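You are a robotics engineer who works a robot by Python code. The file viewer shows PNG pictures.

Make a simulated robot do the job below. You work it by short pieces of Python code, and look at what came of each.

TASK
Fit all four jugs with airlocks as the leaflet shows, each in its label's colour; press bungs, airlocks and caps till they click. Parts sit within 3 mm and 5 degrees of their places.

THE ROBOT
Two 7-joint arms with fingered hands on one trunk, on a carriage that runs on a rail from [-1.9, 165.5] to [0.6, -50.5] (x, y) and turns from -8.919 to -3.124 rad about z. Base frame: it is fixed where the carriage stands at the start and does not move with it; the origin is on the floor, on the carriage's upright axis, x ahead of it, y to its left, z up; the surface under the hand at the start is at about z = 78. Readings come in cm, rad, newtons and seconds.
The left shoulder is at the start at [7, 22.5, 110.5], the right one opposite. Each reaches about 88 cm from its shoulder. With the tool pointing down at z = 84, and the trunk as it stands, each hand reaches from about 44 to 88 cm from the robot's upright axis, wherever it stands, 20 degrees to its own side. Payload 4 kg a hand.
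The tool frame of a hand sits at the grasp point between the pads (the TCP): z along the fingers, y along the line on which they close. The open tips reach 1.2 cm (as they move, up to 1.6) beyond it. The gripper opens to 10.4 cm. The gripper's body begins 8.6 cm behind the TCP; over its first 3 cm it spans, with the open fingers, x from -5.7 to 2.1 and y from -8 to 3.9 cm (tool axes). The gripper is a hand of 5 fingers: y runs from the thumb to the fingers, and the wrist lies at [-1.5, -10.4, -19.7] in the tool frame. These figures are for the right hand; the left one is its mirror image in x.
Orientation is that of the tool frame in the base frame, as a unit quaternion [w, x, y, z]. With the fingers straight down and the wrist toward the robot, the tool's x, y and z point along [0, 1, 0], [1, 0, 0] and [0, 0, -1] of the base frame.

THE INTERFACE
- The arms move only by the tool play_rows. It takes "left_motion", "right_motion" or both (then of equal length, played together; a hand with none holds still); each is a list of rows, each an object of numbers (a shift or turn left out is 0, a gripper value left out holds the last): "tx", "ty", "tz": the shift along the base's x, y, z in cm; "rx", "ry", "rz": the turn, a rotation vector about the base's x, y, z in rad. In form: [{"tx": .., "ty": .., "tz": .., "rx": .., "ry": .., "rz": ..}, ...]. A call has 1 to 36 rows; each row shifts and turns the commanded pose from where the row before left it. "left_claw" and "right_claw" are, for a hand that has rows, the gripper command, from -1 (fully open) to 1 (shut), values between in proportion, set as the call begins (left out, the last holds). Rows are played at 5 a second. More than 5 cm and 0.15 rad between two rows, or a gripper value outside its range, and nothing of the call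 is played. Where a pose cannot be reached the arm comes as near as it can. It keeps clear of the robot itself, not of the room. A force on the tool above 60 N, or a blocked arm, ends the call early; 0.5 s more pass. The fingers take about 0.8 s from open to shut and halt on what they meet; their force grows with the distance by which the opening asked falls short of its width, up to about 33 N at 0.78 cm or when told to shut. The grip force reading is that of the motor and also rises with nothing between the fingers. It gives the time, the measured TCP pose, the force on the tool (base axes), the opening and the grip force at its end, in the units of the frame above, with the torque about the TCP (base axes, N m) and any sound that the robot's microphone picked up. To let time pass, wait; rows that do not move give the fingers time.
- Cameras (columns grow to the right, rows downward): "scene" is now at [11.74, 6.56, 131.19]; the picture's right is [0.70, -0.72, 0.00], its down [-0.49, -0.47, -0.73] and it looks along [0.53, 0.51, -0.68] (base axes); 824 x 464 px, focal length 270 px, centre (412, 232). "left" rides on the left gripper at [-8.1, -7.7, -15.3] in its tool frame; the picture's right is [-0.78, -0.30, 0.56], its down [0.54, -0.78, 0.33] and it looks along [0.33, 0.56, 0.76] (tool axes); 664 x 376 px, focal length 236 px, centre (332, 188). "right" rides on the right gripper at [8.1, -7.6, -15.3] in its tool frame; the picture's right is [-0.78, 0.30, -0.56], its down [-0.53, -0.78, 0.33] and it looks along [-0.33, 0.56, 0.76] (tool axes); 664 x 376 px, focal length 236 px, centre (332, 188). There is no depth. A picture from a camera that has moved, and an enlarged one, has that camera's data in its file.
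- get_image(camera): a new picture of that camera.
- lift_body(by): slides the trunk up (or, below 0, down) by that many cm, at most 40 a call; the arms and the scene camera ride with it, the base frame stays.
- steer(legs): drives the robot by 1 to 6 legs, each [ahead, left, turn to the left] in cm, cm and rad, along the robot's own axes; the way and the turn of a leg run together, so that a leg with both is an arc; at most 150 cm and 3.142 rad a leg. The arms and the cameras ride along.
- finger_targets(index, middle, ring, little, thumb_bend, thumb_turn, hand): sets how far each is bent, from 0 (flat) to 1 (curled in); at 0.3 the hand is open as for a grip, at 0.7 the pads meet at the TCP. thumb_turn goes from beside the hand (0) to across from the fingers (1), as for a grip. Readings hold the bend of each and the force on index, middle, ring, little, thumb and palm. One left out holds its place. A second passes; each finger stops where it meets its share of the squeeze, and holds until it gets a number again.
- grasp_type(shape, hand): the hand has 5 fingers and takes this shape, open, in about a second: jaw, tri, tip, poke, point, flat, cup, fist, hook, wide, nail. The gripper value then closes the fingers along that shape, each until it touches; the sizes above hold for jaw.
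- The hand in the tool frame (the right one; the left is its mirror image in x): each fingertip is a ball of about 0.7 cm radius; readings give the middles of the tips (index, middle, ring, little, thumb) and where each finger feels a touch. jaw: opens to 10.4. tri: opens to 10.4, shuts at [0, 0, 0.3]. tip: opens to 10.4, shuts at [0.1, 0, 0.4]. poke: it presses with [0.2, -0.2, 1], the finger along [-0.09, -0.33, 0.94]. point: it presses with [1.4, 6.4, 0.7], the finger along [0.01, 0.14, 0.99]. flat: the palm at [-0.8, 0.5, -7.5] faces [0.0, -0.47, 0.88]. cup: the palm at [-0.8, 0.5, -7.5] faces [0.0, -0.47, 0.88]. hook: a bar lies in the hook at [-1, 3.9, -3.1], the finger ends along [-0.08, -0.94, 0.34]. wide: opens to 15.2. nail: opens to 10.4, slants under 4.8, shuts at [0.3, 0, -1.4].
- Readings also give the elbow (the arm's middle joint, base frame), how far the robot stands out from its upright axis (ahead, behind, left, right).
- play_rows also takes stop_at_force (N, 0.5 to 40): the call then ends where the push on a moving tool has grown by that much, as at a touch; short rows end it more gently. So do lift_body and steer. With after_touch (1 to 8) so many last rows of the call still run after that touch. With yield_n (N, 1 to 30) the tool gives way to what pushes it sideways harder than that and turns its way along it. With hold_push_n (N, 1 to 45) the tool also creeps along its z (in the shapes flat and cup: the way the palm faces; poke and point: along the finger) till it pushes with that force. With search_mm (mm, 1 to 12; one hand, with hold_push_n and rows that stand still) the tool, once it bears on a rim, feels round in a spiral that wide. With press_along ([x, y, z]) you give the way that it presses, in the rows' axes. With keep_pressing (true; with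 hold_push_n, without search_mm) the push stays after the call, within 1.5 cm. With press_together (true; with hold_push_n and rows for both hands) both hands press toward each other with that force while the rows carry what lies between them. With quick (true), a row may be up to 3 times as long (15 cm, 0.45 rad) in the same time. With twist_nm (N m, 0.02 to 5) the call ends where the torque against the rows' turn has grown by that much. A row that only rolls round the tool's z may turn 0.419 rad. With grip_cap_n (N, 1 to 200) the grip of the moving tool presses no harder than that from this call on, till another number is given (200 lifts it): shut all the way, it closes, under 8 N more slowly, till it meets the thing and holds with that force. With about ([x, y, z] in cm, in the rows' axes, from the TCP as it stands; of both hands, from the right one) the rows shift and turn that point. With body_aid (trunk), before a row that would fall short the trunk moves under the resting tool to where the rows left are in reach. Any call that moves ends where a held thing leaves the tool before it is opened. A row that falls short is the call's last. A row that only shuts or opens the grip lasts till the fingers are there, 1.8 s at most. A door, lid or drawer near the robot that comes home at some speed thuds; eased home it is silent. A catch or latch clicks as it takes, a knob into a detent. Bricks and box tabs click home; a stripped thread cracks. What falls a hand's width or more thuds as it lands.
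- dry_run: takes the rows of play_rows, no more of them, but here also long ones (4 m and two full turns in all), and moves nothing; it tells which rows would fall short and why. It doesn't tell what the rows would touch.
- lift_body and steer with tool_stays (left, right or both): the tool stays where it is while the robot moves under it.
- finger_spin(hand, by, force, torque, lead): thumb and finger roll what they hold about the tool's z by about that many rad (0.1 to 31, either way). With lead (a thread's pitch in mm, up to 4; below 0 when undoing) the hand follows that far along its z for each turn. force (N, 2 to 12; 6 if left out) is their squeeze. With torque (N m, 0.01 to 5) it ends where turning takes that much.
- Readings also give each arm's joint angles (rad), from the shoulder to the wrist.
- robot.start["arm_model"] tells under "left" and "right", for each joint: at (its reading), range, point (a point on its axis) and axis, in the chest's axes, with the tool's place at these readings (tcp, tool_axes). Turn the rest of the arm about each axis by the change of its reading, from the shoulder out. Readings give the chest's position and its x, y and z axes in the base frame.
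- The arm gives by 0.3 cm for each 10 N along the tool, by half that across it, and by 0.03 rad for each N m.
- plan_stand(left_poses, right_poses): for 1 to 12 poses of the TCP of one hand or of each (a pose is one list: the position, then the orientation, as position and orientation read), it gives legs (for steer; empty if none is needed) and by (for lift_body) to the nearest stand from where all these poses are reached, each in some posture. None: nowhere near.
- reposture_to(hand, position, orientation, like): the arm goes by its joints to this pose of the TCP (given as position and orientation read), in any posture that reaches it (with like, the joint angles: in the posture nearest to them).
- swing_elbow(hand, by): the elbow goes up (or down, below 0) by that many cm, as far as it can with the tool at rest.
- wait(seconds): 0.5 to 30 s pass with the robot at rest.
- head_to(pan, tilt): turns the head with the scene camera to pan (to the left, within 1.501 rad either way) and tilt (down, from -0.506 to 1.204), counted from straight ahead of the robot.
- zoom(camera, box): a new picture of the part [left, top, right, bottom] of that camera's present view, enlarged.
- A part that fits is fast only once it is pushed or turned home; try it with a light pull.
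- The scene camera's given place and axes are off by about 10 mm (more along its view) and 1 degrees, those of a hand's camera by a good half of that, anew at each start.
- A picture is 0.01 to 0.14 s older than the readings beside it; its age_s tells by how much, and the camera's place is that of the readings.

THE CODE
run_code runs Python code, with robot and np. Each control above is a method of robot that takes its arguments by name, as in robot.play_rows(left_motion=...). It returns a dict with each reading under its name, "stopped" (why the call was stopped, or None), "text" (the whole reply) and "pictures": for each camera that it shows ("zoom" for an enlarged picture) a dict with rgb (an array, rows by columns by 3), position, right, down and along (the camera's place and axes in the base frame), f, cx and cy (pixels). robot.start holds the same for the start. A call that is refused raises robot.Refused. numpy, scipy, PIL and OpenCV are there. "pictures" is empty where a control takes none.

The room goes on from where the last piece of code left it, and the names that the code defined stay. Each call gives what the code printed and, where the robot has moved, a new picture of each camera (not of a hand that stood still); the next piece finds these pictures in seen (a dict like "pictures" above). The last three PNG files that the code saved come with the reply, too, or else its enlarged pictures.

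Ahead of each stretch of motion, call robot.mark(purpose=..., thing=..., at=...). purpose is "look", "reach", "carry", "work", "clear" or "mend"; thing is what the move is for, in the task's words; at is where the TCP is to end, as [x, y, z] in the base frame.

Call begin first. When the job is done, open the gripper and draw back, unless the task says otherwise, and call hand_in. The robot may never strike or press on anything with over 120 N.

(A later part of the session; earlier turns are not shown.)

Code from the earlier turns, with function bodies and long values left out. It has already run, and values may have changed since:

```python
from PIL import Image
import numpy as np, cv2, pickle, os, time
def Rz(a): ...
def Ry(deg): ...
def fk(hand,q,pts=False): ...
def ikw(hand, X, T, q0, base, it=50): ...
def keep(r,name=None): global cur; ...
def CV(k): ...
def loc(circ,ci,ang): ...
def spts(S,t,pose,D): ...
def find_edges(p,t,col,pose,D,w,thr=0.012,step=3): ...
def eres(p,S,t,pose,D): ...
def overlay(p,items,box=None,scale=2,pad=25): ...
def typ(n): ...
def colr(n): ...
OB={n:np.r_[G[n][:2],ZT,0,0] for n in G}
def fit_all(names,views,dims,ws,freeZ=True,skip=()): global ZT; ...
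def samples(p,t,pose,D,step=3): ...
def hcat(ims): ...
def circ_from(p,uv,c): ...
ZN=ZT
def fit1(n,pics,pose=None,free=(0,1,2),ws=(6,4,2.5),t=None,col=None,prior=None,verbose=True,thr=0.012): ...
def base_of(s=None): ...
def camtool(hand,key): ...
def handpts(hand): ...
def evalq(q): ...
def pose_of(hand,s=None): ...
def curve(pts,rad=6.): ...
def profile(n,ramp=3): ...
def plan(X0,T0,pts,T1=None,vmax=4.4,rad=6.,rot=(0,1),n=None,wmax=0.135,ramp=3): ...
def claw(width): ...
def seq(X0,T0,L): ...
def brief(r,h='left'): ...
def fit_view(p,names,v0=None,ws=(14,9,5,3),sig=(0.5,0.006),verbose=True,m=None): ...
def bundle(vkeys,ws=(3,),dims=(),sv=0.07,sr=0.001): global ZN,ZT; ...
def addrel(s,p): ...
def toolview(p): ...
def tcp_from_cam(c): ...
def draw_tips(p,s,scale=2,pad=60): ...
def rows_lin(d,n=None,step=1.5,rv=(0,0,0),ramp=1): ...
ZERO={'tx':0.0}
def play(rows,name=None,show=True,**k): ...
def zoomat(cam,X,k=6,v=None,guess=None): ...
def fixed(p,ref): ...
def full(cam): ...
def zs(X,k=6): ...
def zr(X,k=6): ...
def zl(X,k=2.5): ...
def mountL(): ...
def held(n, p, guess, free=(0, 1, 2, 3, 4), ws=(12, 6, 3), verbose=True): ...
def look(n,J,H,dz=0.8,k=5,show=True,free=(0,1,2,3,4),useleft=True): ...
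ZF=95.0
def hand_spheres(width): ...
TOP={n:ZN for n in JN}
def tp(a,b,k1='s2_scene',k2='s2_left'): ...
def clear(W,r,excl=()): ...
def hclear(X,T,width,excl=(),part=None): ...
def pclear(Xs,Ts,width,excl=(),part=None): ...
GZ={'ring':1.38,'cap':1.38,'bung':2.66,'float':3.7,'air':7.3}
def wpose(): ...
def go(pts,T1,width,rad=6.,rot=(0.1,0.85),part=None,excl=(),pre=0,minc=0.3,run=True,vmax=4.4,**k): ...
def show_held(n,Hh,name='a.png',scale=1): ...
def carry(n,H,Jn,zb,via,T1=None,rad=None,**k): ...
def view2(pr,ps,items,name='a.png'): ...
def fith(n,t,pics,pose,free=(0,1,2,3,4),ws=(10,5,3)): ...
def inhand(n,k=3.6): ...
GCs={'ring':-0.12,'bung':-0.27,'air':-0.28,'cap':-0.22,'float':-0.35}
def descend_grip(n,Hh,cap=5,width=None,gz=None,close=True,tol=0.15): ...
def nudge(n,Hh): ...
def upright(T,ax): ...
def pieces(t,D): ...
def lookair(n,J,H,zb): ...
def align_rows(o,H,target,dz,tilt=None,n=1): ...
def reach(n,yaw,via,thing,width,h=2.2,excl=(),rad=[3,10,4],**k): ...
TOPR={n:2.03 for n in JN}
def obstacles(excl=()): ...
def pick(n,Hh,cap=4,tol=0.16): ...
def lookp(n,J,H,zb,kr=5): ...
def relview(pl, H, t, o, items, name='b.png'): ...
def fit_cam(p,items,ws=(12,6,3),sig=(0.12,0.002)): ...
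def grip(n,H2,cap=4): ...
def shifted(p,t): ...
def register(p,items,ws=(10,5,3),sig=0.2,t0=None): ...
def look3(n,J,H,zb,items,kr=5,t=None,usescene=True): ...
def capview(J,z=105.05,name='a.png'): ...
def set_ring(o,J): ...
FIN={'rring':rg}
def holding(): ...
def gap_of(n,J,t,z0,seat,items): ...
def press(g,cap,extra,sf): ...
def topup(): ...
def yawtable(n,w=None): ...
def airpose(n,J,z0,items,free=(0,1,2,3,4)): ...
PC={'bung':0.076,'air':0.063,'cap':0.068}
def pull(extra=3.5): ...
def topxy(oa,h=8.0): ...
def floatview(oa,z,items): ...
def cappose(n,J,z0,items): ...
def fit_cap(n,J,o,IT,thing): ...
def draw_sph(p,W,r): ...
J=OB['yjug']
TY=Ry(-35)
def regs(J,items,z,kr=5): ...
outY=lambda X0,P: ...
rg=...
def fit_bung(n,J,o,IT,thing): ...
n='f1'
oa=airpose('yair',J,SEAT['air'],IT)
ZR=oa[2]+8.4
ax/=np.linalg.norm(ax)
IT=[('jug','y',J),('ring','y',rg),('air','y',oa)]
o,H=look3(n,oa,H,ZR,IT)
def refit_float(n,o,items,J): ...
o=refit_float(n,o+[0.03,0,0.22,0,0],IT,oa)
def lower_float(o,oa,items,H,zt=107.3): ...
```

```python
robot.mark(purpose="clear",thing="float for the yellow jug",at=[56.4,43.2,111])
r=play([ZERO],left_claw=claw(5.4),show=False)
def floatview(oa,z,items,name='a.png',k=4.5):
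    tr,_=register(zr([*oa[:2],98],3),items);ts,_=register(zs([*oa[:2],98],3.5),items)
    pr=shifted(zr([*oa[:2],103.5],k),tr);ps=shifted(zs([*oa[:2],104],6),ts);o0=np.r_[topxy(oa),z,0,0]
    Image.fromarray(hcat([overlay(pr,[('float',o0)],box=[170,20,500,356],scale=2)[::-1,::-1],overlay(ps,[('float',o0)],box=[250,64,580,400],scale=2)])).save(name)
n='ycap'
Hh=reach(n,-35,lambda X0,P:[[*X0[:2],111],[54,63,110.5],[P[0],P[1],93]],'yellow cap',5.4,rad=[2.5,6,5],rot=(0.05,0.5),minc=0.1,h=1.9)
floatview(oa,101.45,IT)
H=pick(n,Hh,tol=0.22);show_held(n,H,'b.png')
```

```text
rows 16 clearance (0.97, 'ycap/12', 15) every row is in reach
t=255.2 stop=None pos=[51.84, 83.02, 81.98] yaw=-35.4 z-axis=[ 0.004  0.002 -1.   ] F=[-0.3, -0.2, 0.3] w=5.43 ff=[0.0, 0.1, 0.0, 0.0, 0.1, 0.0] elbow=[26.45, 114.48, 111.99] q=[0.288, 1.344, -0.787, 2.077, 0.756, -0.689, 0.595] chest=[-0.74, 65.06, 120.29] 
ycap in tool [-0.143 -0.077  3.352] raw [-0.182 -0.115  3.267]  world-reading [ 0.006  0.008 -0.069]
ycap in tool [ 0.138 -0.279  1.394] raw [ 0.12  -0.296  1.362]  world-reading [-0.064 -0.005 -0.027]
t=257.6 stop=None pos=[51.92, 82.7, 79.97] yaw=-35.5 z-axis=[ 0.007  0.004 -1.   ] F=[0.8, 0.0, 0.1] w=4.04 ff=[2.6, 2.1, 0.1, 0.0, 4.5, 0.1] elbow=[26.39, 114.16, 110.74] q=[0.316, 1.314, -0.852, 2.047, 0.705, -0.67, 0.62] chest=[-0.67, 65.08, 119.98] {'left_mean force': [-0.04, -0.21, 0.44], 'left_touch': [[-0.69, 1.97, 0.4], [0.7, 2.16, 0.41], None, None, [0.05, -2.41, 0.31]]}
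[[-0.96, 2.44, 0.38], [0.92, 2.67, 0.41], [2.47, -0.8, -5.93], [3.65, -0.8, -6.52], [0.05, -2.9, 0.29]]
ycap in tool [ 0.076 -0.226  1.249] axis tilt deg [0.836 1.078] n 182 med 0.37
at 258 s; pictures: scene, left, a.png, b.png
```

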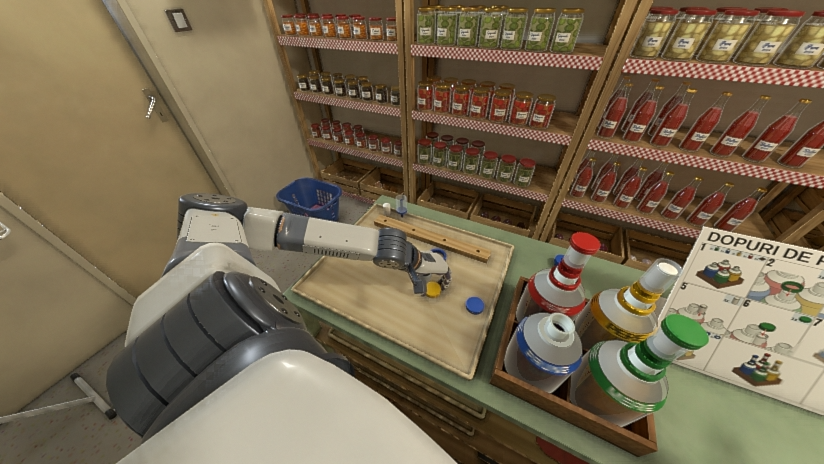

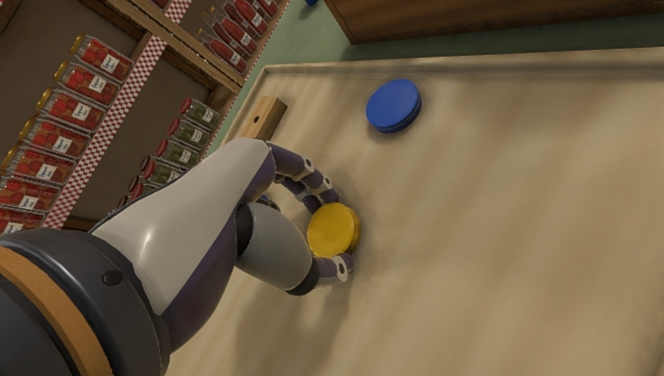

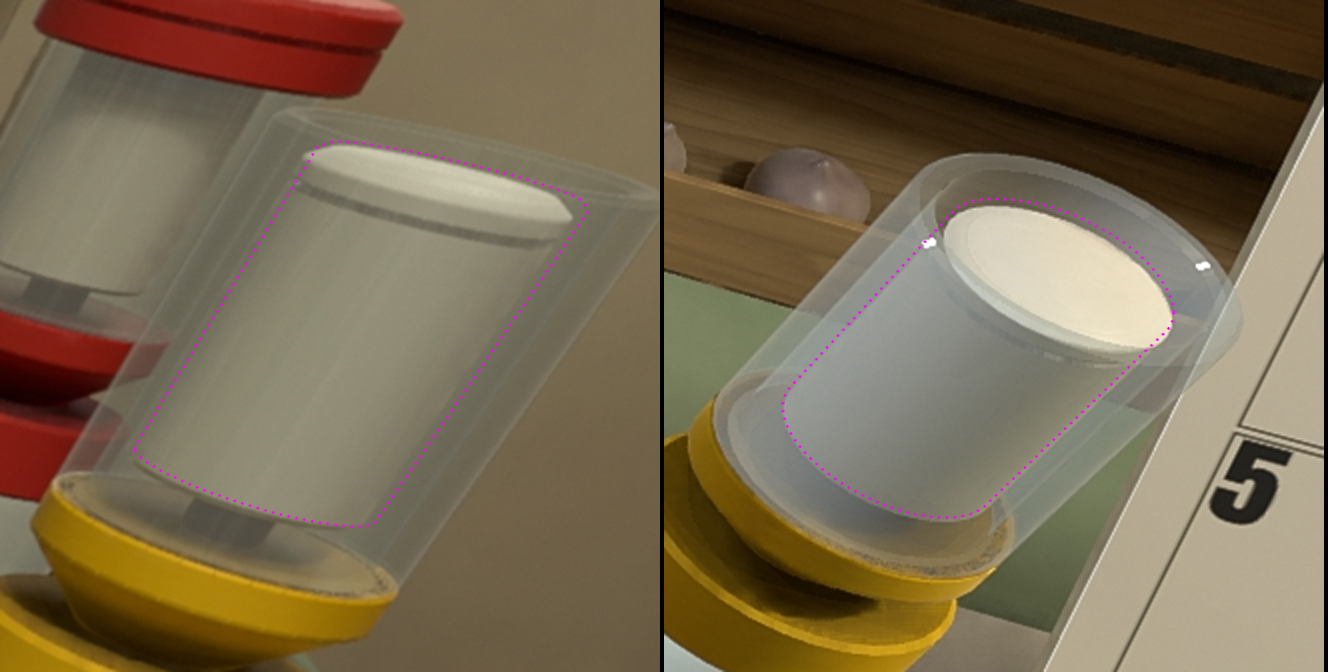

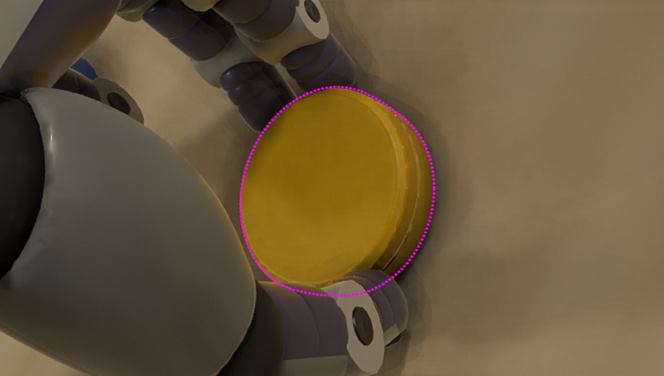

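```python
H['pos']+=np.array([0.06,0.06,0.13])
robot.mark(purpose="carry",thing="yellow cap",at=[56.4,42.9,106.4])
r=carry(n,H,'yjug',ZR+0.8,lambda X0,t:[[*X0[:2],92],[54,66,111],[t[0],t[1]+0.5,111]],T1=TY,rad=[5,7,2.5],excl=[n])
ot=np.r_[topxy(oa),oa[2:]]
o,H=look3(n,ot,H,ZR,IT,kr=4.5)
```

```text
rows 17 clearance (0.73, 'yjugtop/31', 16) every row is in reach
t=261.7 stop=None pos=[56.27, 42.56, 107.66] yaw=-34.7 z-axis=[-0.007 -0.004 -1.   ] F=[0.1, -0.7, -0.1] w=3.88 ff=[2.4, 1.9, 0.0, 0.0, 4.2, 0.0] elbow=[45.46, 78.3, 113.35] q=[1.347, 0.171, -1.028, 1.524, 0.803, -1.613, 0.789] chest=[-0.68, 65.13, 119.79] {'left_touch': [[-0.75, 2.0, 0.36], [0.67, 2.16, 0.4], None, None, [0.14, -2.43, 0.33]]}
reg right [ 0.     0.387 -0.249] 0.94 scene [-0.242  0.147 -0.324] 0.46
ycap in tool [ 0.159 -0.235  1.271] axis tilt deg [-0.171  1.09 ] n 132 med 0.2
left cam corr [-0.02   0.074 -0.074] [ 0.026 -0.087  0.001] med 0.73 450
ycap [ 56.149  43.076 106.446] tilt [-2.597 -1.135] n [15, 134, 148] med 0.54
offset [-0.086  0.034  0.622] left cam only [-0.158  0.037  0.669] [0.55  1.084]
at 262 s; pictures: scene, left, a.png
```

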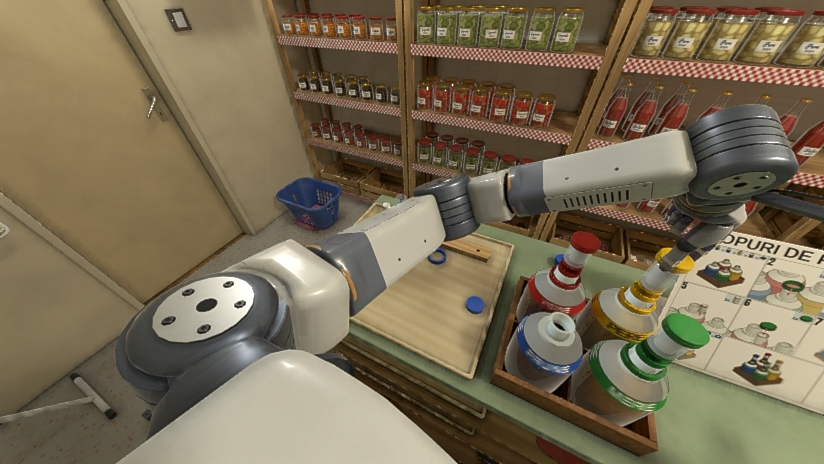

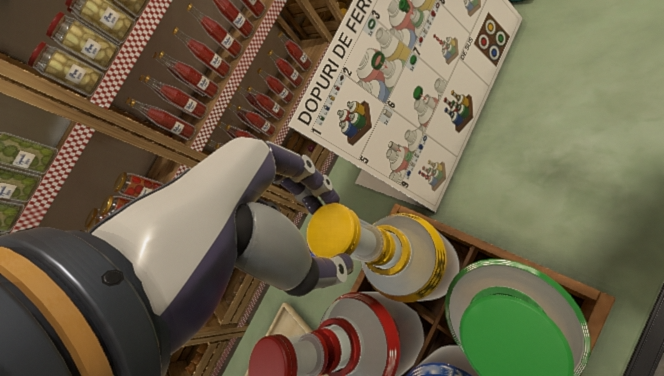

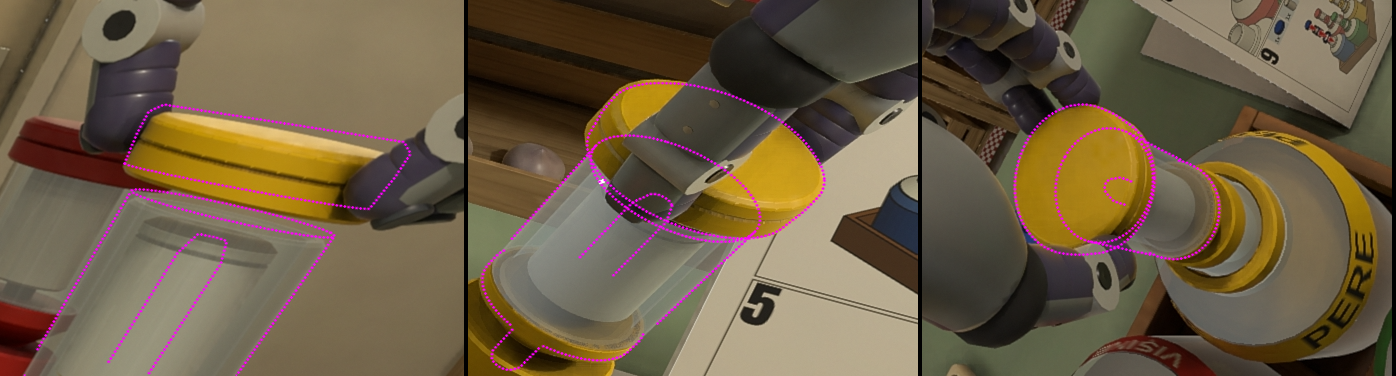

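```python
def refit(n,o,items,J,t=None,kr=4.5,useright=True,prior=[.5,.5,.5,20,20]):
    t=t or typ(n);c=o[:3]+[0,0,0.3]
    ts,es=register(zs([*J[:2],99],3.5),items,ws=(14,8,4,3));ps=shifted(zs(c,6),ts);pl=zl(c+[0,0,-2],2.6);pc=fit_cam(pl,items);pics=[ps,pc]
    if useright:
        tr,er=register(zr([*J[:2],99],3),items,ws=(14,8,4,3));pr=shifted(zr(c,kr),tr);pics.append(pr);print(tr,er,ts,es)
    q=fit1(n,pics,pose=o,free=(0,1,2,3,4),ws=(14,8,5,3),prior=prior,t=t)
    it=[(t,q)]+[(a,c) for a,b,c in items if a not in('jug','ring')]
    Image.fromarray(hcat(([overlay(pr,it,box=[100,0,564,376],scale=1)[::-1,::-1]] if useright else [])+[overlay(ps,it,box=[190,44,640,420],scale=1),overlay(pc,it,box=[130,0,600,376],scale=1)])).save('a.png')
    return q
o=refit(n,np.r_[o[0]-0.1,o[1],o[2]-0.25,0,0],IT,oa);print(o[:3]-[*ot[:2],ZR])
```

```text
left cam corr [-0.016  0.085 -0.058] [ 0.011 -0.072  0.003] med 0.72 445
[-0.102  0.113 -0.071] 0.89 [-0.244  0.152 -0.318] 0.45
ycap [ 56.174  43.1   106.392] tilt [1.099 0.329] n [142, 135, 129] med 0.56
[-0.061  0.057  0.568]
at 262 s; pictures: a.png
```

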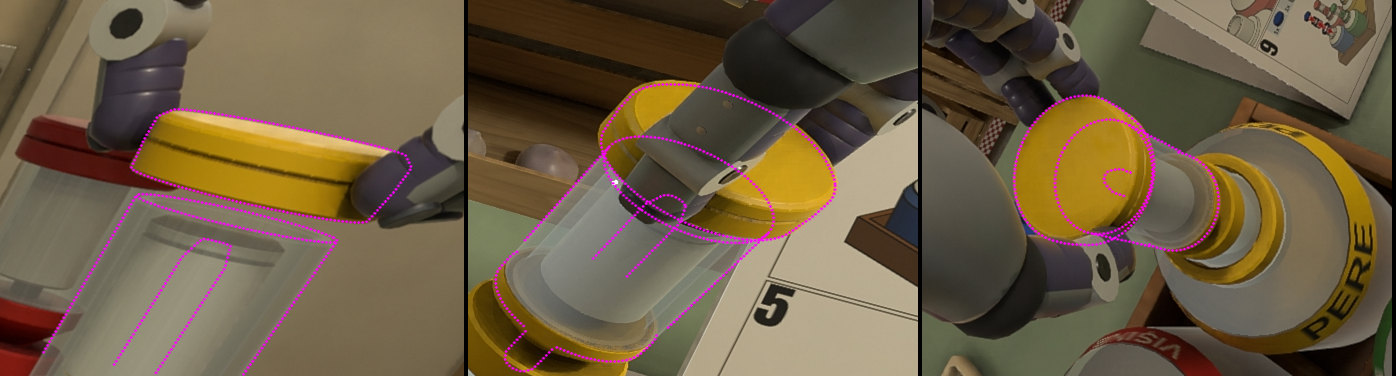

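```python
_reg=register
def register(p,items,ws=(14,8,4,3),sig=0.15,t0=None): return _reg(p,items,ws,sig,t0)
PC['cap']=0.073
oc,ok=fit_cap(n,ot+[0.04,0,0,0,0],o,IT,'yellow cap');print(ok)
```

```text
t=262.9 stop=None pos=[56.52, 42.67, 106.98] yaw=-34.9 z-axis=[-0.004 -0.005 -1.   ] F=[-0.7, -0.7, 2.0] w=3.9 ff=[2.5, 1.8, 0.0, 0.0, 4.6, 0.0] elbow=[45.49, 78.81, 112.85] q=[1.332, 0.173, -1.035, 1.524, 0.792, -1.599, 0.789] chest=[-0.69, 65.15, 119.79] {'left_touch': [[-0.7, 2.01, 0.38], [0.71, 2.14, 0.31], None, None, [0.09, -2.46, 0.34]]}
ycap below rim 0.3 xy [-0.033 -0.009] tilt [-2.196  3.694]
t=264.9 stop=None pos=[56.32, 42.62, 106.15] yaw=-35.0 z-axis=[-0.001 -0.012 -1.   ] F=[0.0, -0.6, 10.8] w=3.77 ff=[7.2, 7.5, 0.0, 0.0, 14.9, 0.0] elbow=[45.34, 79.06, 111.92] q=[1.314, 0.18, -1.038, 1.534, 0.778, -1.583, 0.792] chest=[-0.93, 65.11, 119.66] {'left_mean force': [-0.23, 0.09, 10.85], 'left_touch': [[-0.81, 1.96, 0.38], [0.69, 2.21, 0.31], None, None, [-0.01, -2.36, 0.32]], 'heard': 'snap'}
ycap below rim 0.76 xy [-0.065 -0.013] tilt [0.418 0.395]
t=266.1 stop=None pos=[56.47, 42.56, 106.52] yaw=-34.8 z-axis=[-0.006 -0.005 -1.   ] F=[-1.1, 0.7, -2.0] w=3.76 ff=[6.7, 6.2, 0.0, 0.0, 14.4, 0.0] elbow=[45.36, 78.69, 112.34] q=[1.323, 0.173, -1.037, 1.527, 0.784, -1.595, 0.791] chest=[-0.75, 65.04, 119.81] {'left_mean force': [-1.41, 1.3, -1.04], 'left_touch': [[-0.86, 1.98, 0.49], [0.74, 2.16, 0.3], None, None, [0.0, -2.4, 0.35]]}
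t=266.8 stop=None pos=[56.48, 42.56, 106.57] yaw=-34.8 z-axis=[-0.006 -0.005 -1.   ] F=[-1.3, 0.0, -5.0] w=3.75 ff=[6.8, 5.9, 0.0, 0.0, 13.7, 0.0] elbow=[45.53, 78.51, 112.46] q=[1.323, 0.173, -1.035, 1.529, 0.785, -1.597, 0.791] chest=[-0.71, 65.01, 119.82] {'left_mean force': [-1.42, 1.09, -4.42], 'left_touch': [[-0.76, 2.02, 0.33], [0.71, 2.2, 0.4], None, None, [-0.01, -2.39, 0.33]]}
ycap below rim 0.74 xy [-0.022 -0.041] tilt [0.61  0.416]
True
at 267 s; pictures: scene, left, a.png
```

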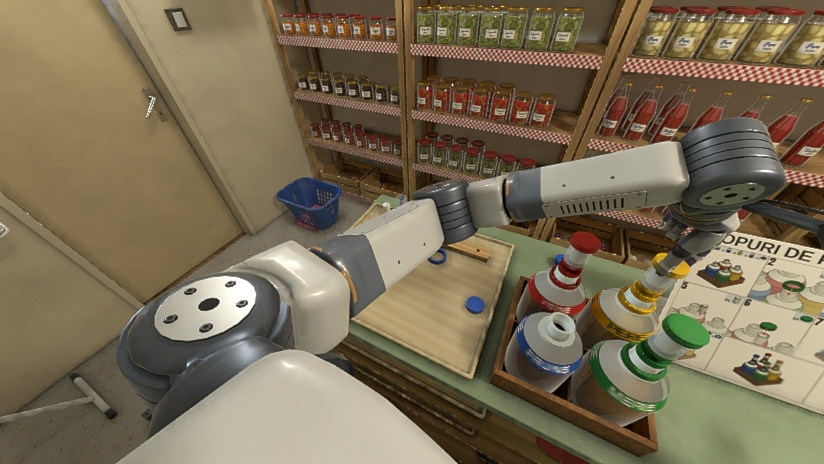

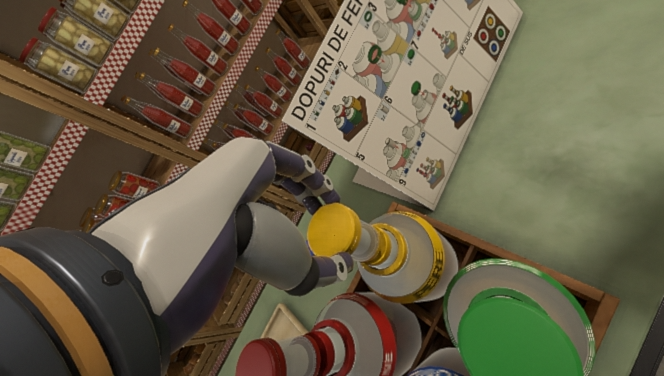

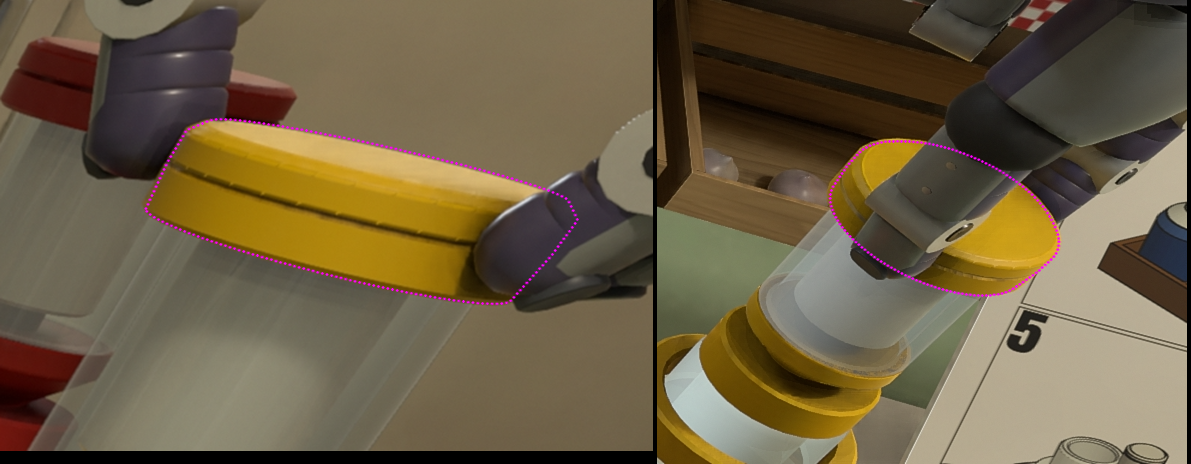

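```python
TOP['yjug']=106.5;TOPR['yjug']=2.3
robot.mark(purpose="clear",thing="yellow cap",at=[56.4,42.6,111])
r=play([ZERO],left_claw=claw(6.6),show=False)
n='bring'
Hh=reach(n,-85,lambda X0,P:[[*X0[:2],111],[58,64,110.5],[P[0],P[1],92]],'blue ring',6.6,rad=[2.5,7,5],minc=0.15,h=1.9,rot=(0.2,0.85))
H=pick(n,Hh,tol=0.22);show_held(n,H,'b.png')
Image.fromarray(cv2.resize(zr([51,47,100],2.2)['rgb'][::-1,::-1],None,fx=1.3,fy=1.3)).save('a.png')
```

```text
rows 18 clearance (0.66, 'yjugtop/12', 0) every row is in reach
t=273.1 stop=None pos=[63.54, 86.52, 81.95] yaw=-85.0 z-axis=[ 0.    -0.002 -1.   ] F=[-0.5, 0.3, -0.4] w=6.82 ff=[0.0, 0.0, 0.0, 0.1, 0.0, 0.1] elbow=[33.6, 106.34, 104.31] q=[0.627, 0.949, -0.609, 1.227, 1.684, -1.265, -1.257] chest=[-0.74, 65.01, 120.38] 
bring in tool [ 0.01  -0.079  3.449] raw [ 0.043 -0.046  3.521]  world-reading [-0.044  0.1    0.058]
bring in tool [ 0.027 -0.076  1.353] raw [ 0.046 -0.057  1.391]  world-reading [-0.073 -0.013  0.032]
t=275.7 stop=None pos=[63.54, 86.63, 79.89] yaw=-85.0 z-axis=[ 0.002 -0.002 -1.   ] F=[-0.5, -0.2, -0.6] w=5.19 ff=[1.5, 2.1, 0.0, 0.0, 3.6, 0.0] elbow=[33.33, 105.92, 103.75] q=[0.609, 0.923, -0.611, 1.187, 1.676, -1.243, -1.295] chest=[-0.73, 65.0, 120.38] {'left_mean force': [0.05, 0.0, -0.1], 'left_touch': [[-0.66, 2.72, 0.46], [0.76, 2.56, 0.38], None, None, [0.07, -2.95, 0.3]]}
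[[-0.96, 3.17, 0.4], [0.93, 3.22, 0.29], [2.55, -0.58, -5.96], [3.62, -0.79, -6.53], [-0.02, -3.48, 0.31]]
bring in tool [ 0.069 -0.188  1.275] axis tilt deg [-0.084 -0.305] n 357 med 0.39
at 276 s; pictures: scene, left, b.png, a.png
```

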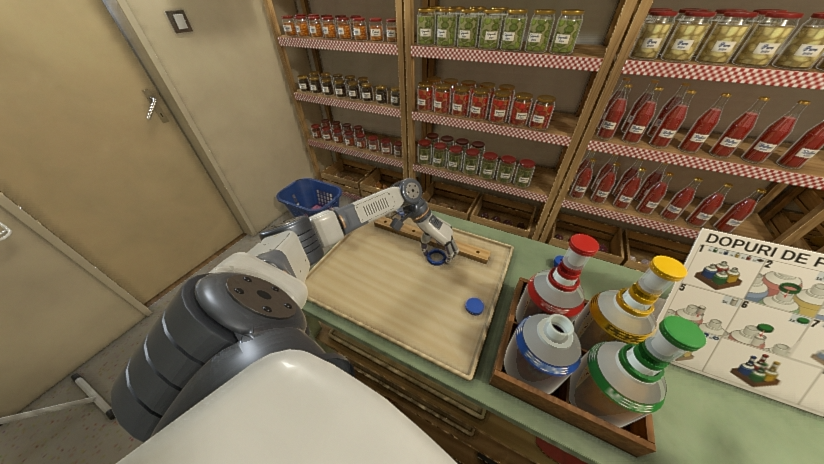

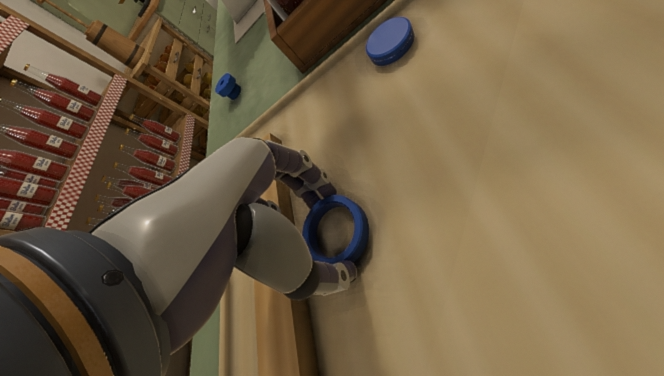

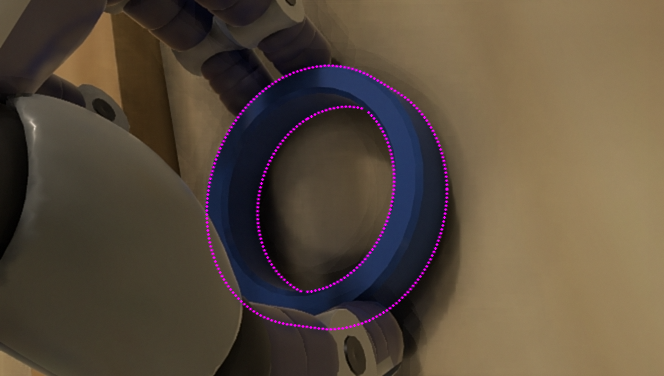

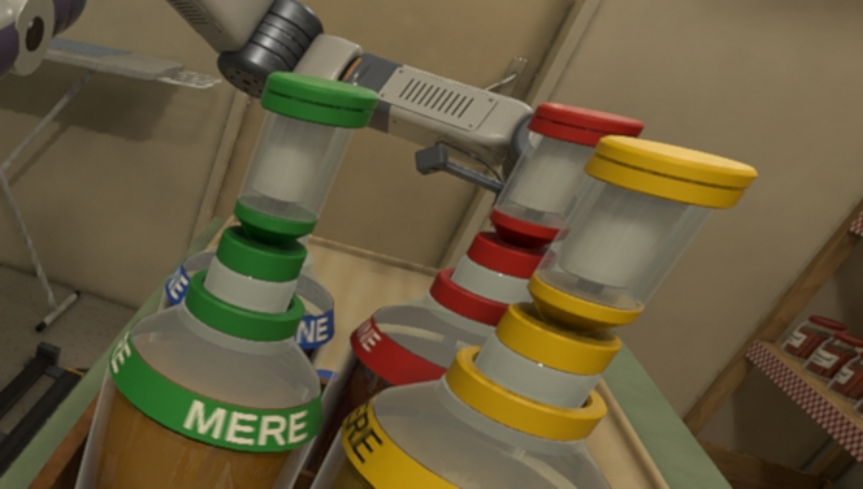

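```python
J=OB['bjug'];TB=Ry(-60)
H['pos']+=np.array([0.04,0.04,0.08])
robot.mark(purpose="carry",thing="blue ring",at=[43.7,55.4,96.4])
r=carry(n,H,'bjug',ZN+0.9,lambda X0,t:[[*X0[:2],88],[47,70,102],[t[0],t[1]+1,102.3]],T1=TB,rad=[4,8,2.5],excl=[n])
def look2(n,J,H,zb,items,ztool=None):
    XL,TL=wpose();P=XL+TL@H['pos'];t=typ(n);mid=np.r_[J[:2],(P[2]+ZN-5)/2+1]
    ts,es=register(zs(mid,3.5),items);print('reg scene',ts,es)
    dz=2.5 if t=='air' else 0.5
    ps=shifted(zs(P+[0,0,dz],6 if t!='air' else 5),ts);pl=zl(P+[0,0,-1.5 if t!='air' else 2],2.6);addrel(cur,pl)
    H2=held(n,pl,(H['pos'],H['o'][3:]));pc=fit_cam(pl,items);X,T=tcp_from_cam(pc);ax=T@H2['ax'];g=np.r_[X+T@H2['pos'],-ax[1],ax[0]]
    o=fit1(n,[pc,ps],pose=g,free=(0,1,2,3,4),ws=(10,5,3),prior=[2,2,2,30,30],t=t)
    zk=P[2];rayd=g[:3]-pc['position'];gk=g[:3]+rayd/rayd[2]*(zk-g[2])
    c=np.r_[J[:2],zb];print('two cams',o[:3]-c,'left only',g[:3]-c,np.degrees(g[3:]),'left+arm z',gk-c)
    it=[(t,o)]+[(a,c) for a,b,c in items if a not in('ring',)]
    Image.fromarray(hcat([overlay(ps,it,box=[160,20,660,440],scale=1.2),overlay(pc,it,box=[130,0,600,376],scale=1.35)])).save('a.png')
    o[:3]=(o[:3]*2+g[:3]+gk)/4;o[3:]=(o[3:]+g[3:])/2
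    return o,H2
IT=[('jug','b',J)]
o,H=look2(n,J,H,ZN,IT)
```

```text
rows 14 clearance (1.02, 'bjugtop/34', 13) every row is in reach
t=278.9 stop=None pos=[43.55, 55.18, 100.12] yaw=-60.0 z-axis=[-0.002  0.006 -1.   ] F=[0.0, 0.6, 0.1] w=5.12 ff=[1.5, 2.6, 0.0, 0.0, 4.1, 0.0] elbow=[41.58, 93.11, 104.5] q=[0.967, 0.56, -0.92, 2.208, 0.923, -1.559, 0.565] chest=[-0.73, 65.01, 120.35] {'left_touch': [[-0.68, 2.67, 0.33], [0.77, 2.58, 0.39], None, None, [0.02, -2.96, 0.27]]}
reg scene [ 0.069  0.007 -0.031] 0.26
bring in tool [ 0.091 -0.093  1.418] axis tilt deg [ 0.71  -0.635] n 253 med 0.32
left cam corr [-0.109  0.105  0.035] [0.057 0.003 0.011] med 0.36 337
bring [43.404 55.485 98.772] tilt [-0.394  0.603] n [255, 216] med 0.35
two cams [-0.114 -0.021  0.921] left only [-0.084 -0.024  0.867] [-0.692  0.439] left+arm z [-0.115 -0.016  0.914]
at 279 s; pictures: scene, left, a.png
```

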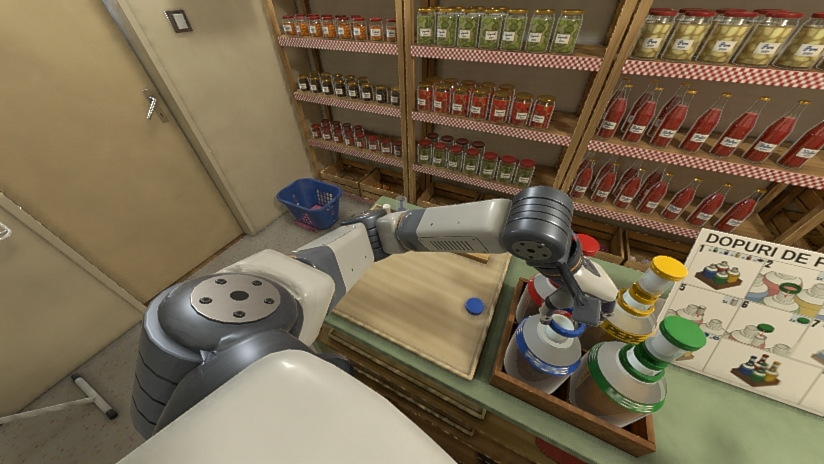

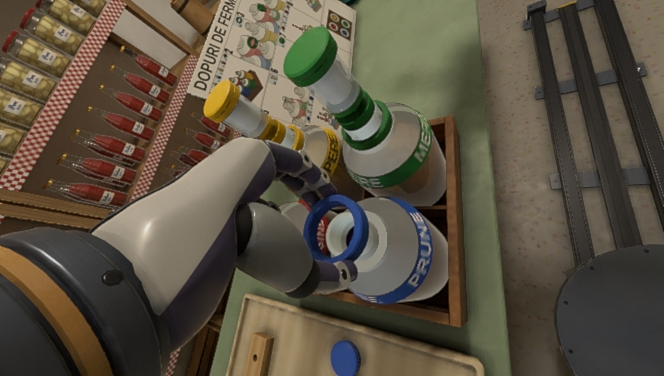

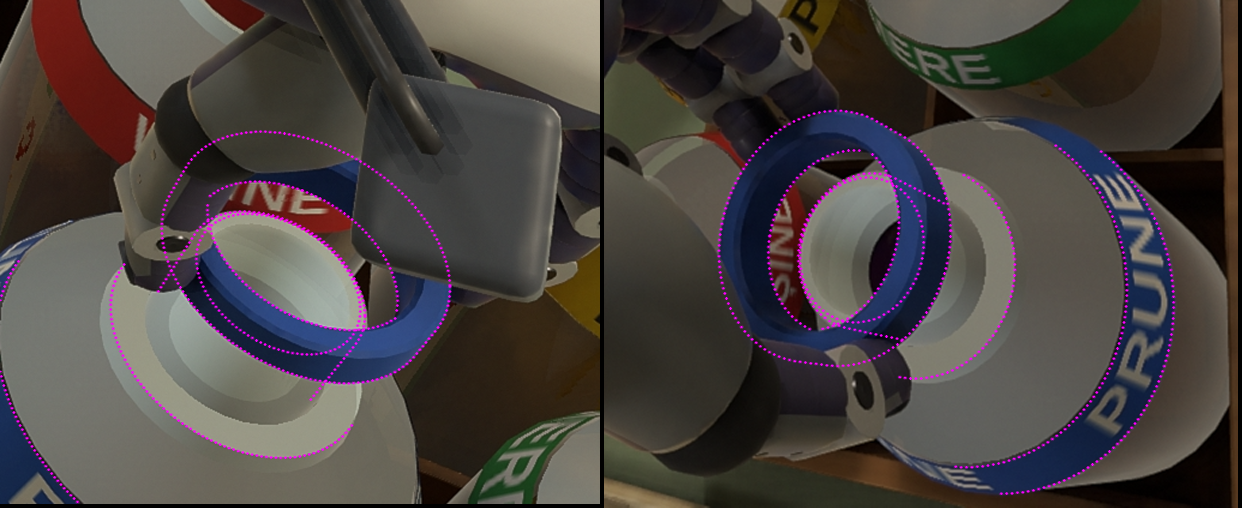

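```python
r=play(rows_lin([0.08,0.02,-0.6],1)+rows_lin([0,0,-(o[2]-95.06)+0.6],3))
H['pos'][2]=1.38
q,_=look2(n,J,H,ZF,IT)
if abs(q[2]-ZF)<0.35 and abs(cur['left_wrist_force'][2])<5:
    robot.mark(purpose="clear",thing="blue ring",at=[43.6,55.3,102])
    r=play([ZERO],left_claw=claw(6.6),show=False)
n='bbung';X0,_=wpose()
def armclear(P,extra=()):
    W=[P[3]*(1-a)+P[5]*a for a in np.linspace(0,1,12)];return clear(np.array(W),np.full(12,4.8),extra)
for yaw in(-15,-25,-32,-40,-50):
    T1=Ry(yaw);P=OB[n][:3]+[0,0,GZ['bung']];s=ikw('left',P,T1,np.array([0.95,0.57,-1.0,1.2,0.53,-1.1,0.9]),base_of(),80)
    print(yaw,hclear(P,T1,6.6,[n]),s[0],np.round(s[1:4],2),'elbow',s[4][3],'wrist',s[4][5],armclear(s[4]))
    go([[*X0[:2],102.5],[47,70,103],[72,70,100],[P[0],P[1]+2,90],P],T1,6.6,rad=[2.5,6,10,4],run=False,excl=[n,'bjug'])
```

```text
t=280.1 stop=None pos=[43.8, 55.26, 96.42] yaw=-60.0 z-axis=[-0.001  0.004 -1.   ] F=[0.6, -0.4, 0.0] w=5.12 ff=[1.6, 2.5, 0.0, 0.1, 4.1, 0.1] elbow=[40.12, 94.2, 103.11] q=[0.888, 0.586, -0.96, 2.194, 0.845, -1.477, 0.536] chest=[-0.73, 65.0, 120.35] {'left_touch': [[-0.63, 2.65, 0.38], [0.86, 2.64, 0.42], None, None, [-0.02, -2.83, 0.33]]}
reg scene [0.028 0.019 0.04 ] 0.31
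bring in tool [ 0.037 -0.18   1.032] axis tilt deg [-1.839 -3.177] n 179 med 0.32
left cam corr [-0.165 -0.061 -0.109] [-0.057 -0.032 -0.022] med 0.43 345
bring [43.592 55.575 95.264] tilt [-1.434 -2.512] n [179, 140] med 0.28
two cams [0.074 0.069 0.264] left only [0.029 0.091 0.397] [-1.687 -3.112] left+arm z [0.271 0.031 0.04 ]
-15 (4.308296639653366, 'rjugtop/28') [ 1.135  0.081 -1.089  0.539  0.628 -0.842  0.599] [0.   0.   0.48] elbow [ 42.755  76.018 106.82 ] wrist [ 67.806  57.014 100.562] (1.0628387901490335, 'rjugtop/8')
rows 19 clearance (3.82, 'rjugtop/9', 3) every row is in reach
-25 (5.289673855189231, 'yjug/29') [ 1.138  0.103 -1.08   0.527  0.786 -0.782  0.326] [0.   0.   0.49] elbow [ 42.998  76.747 106.932] wrist [ 68.674  58.635 100.561] (2.5881951916417467, 'rjugtop/8')
rows 19 clearance (3.85, 'gjug/0', 0) every row is in reach
-32 (4.974386976384132, 'rjug/29') [ 1.146  0.103 -1.065  0.485  0.919 -0.752  0.1  ] [0.   0.   0.45] elbow [ 43.119  76.712 107.23 ] wrist [ 69.442  59.667 100.561] (3.5353947174499654, 'rjugtop/8')
rows 19 clearance (3.85, 'gjug/0', 0) every row is in reach
-40 (4.212172738149898, 'rjug/29') [ 1.166  0.078 -1.028  0.386  1.083 -0.738 -0.203] [0.   0.   0.35] elbow [ 43.179  75.863 107.911] wrist [ 70.467  60.723 100.561] (4.379644506686945, 'rjugtop/7')
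rows 19 clearance (3.85, 'gjug/0', 0) every row is in reach
-50 (3.7563062838481756, 'rjug/29') [ 1.218  0.007 -0.939  0.17   1.277 -0.755 -0.638] [0.32 0.   0.13] elbow [ 43.083  73.45  109.692] wrist [ 71.56   61.898 100.555] (4.533773379164843, 'rjugtop/7')
rows 19 clearance (3.76, 'rjug/29', 18) left hand would fall short: row 19 (row 19: the arm is stretched; short by 1.1 cm and 0.0 rad; the last pose is in reach with the trunk moved by -5.0 cm; with body_aid the robot looks for a place from which the rows are in reach)
at 281 s; pictures: scene, left, a.png
```

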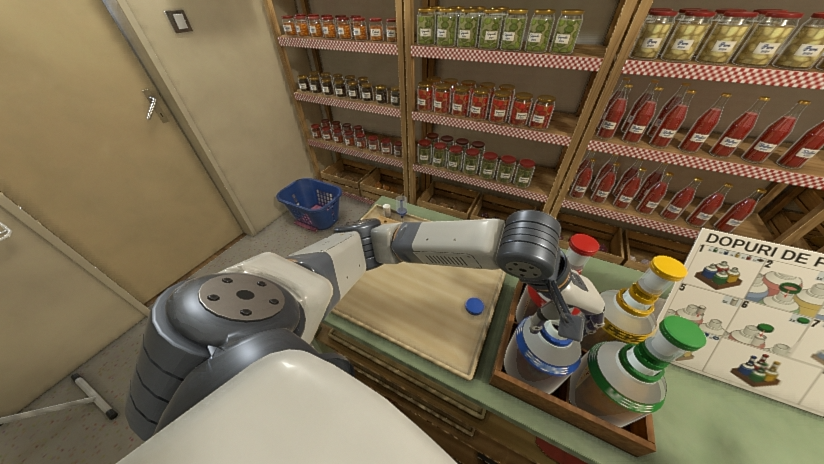

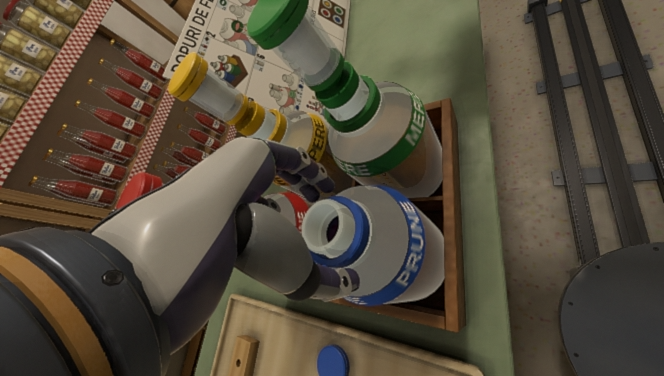

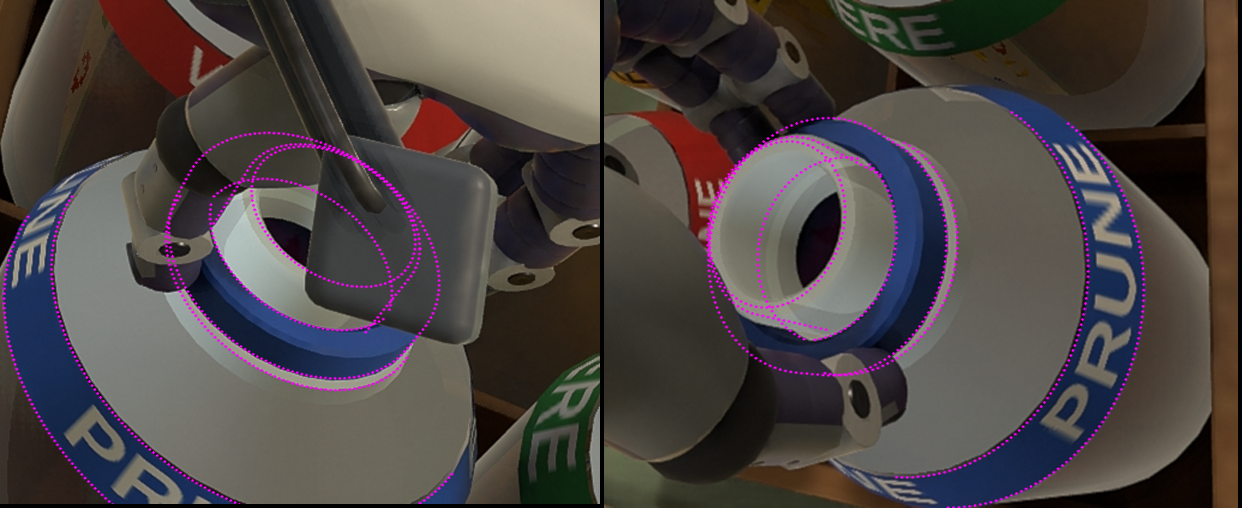

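```python
T1=Ry(-35);P=OB[n][:3]+[0,0,GZ['bung']]-T1@np.array([0,GCs['bung'],0])
robot.mark(purpose="reach",thing="blue bung",at=[*map(float,P)])
r=go([[*X0[:2],102.5],[47,70,103],[72,70,99],[P[0],P[1]+4,89]],T1,6.6,rad=[2.5,6,10],excl=[n,'bjug'],left_claw=claw(6.6))
def armnow():
    B=base_of();x,T,Pj,A=fk('left',np.array(cur['left_joint angles']),True);Pj=Pj@Rz(B[3]).T+np.array(B[:3]);return Pj
Pj=armnow();print(Pj[3],Pj[5],armclear(Pj))
s=ikw('left',P,T1,np.array(cur['left_joint angles']),base_of(),10);print(s[0],s[1:4],s[4][3],armclear(s[4]))
ts,es=register(zs([*J[:2],96],3.5),IT);ps=shifted(zs([*J[:2],96]),ts)
rg=fit1('bring',[ps],pose=np.r_[J[:2],ZF,0,0],free=(0,1),ws=(6,3));print(rg[:3]-J[:3]);FIN['bring']=rg
Image.fromarray(overlay(ps,[('ring',rg)],box=[160,20,660,440],scale=1.2)).save('a.png')
```

```text
rows 17 clearance (3.85, 'gjug/0', 0) every row is in reach
t=285.3 stop=None pos=[77.76, 56.66, 88.91] yaw=-35.1 z-axis=[ 0.002 -0.004 -1.   ] F=[0.3, 0.3, 0.6] w=6.69 ff=[0.1, 0.1, 0.1, 0.0, 0.0, 0.0] elbow=[44.05, 82.49, 107.05] q=[1.119, 0.262, -0.846, 0.822, 0.813, -1.009, 0.063] chest=[-0.75, 65.08, 120.55] 
[ 43.912  82.432 107.236] [ 70.018  63.881 108.732] (7.844182182946974, 'rjugtop/9')
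[ 1.132  0.049 -0.853  0.398  0.831 -0.759 -0.079] (np.float64(1.0632948935142032e-09), np.float64(2.006537892950989e-11), np.float64(0.3634427030708543)) [ 42.619  75.279 107.279] (3.541037930638759, 'rjugtop/7')
bring [43.578 55.616 95.   ] tilt [0. 0.] n [268] med 0.44
[ 0.06   0.11  -2.852]
at 285 s; pictures: scene, left, a.png
```

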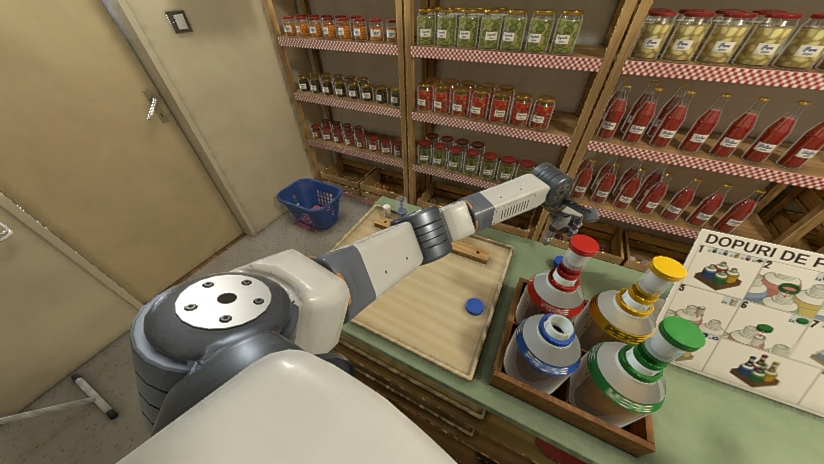

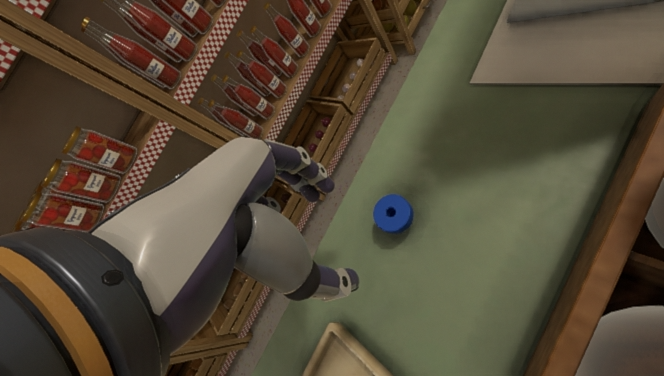

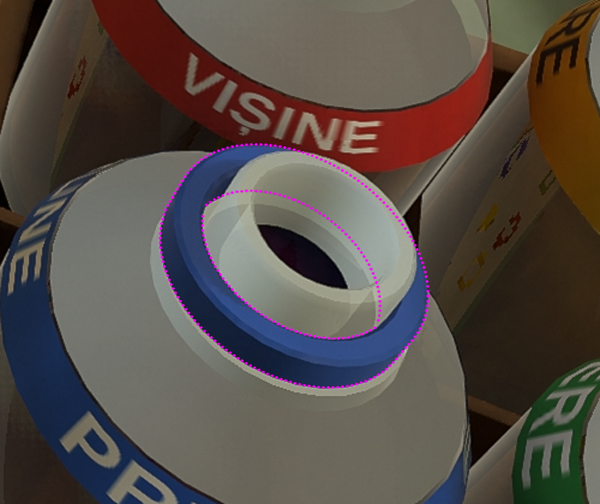

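```python
r=go([P+[0,0,4],P+[0,0,2.2]],T1,6.6,rad=2,excl=[n],vmax=2.5)
print(armclear(armnow()))
Hh,pl=inhand(n);show_held(n,Hh)
H=pick(n,Hh,cap=5,tol=0.22);show_held(n,H,'b.png');print(armclear(armnow()))
```

```text
rows 4 clearance (5.25, 'rjugtop/29', 0) every row is in reach
t=286.8 stop=None pos=[77.91, 52.52, 83.0] yaw=-35.1 z-axis=[-0.004  0.003 -1.   ] F=[-0.5, -0.8, 0.3] w=6.69 ff=[0.0, 0.1, 0.1, 0.0, 0.0, 0.1] elbow=[42.84, 75.65, 107.57] q=[1.147, 0.066, -0.846, 0.457, 0.808, -0.819, -0.045] chest=[-0.76, 65.04, 120.55] 
(3.6301948835298505, 'rjugtop/7')
bbung in tool [-0.021 -0.462  4.955] raw [-0.039 -0.479  4.914]  world-reading [ 0.001  0.083 -0.035]
bbung in tool [ 0.002 -0.17   2.976] raw [-0.029 -0.2    2.913]  world-reading [-0.005  0.024 -0.052]
t=289.0 stop=None pos=[77.65, 52.78, 81.04] yaw=-35.1 z-axis=[-0.002  0.004 -1.   ] F=[-0.6, 0.1, 0.1] w=3.31 ff=[1.8, 2.3, 0.1, 0.1, 4.0, 0.0] elbow=[42.84, 75.41, 107.34] q=[1.133, 0.047, -0.84, 0.403, 0.815, -0.771, -0.08] chest=[-0.76, 65.07, 120.55] {'left_mean force': [-0.25, 0.31, -0.15], 'left_touch': [[-0.88, 1.81, 0.42], [0.6, 1.82, 0.42], None, None, [-0.25, -2.02, 0.31]]}
[[-0.94, 2.42, 0.36], [0.84, 2.35, 0.39], [2.54, -0.74, -5.72], [3.68, -0.79, -6.45], [0.02, -2.61, 0.31]]
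bbung in tool [-0.07  -0.188  2.868] axis tilt deg [-1.496 -0.146] n 215 med 0.31
(3.4484617234619366, 'rjugtop/7')
at 289 s; pictures: scene, left, a.png, b.png
```

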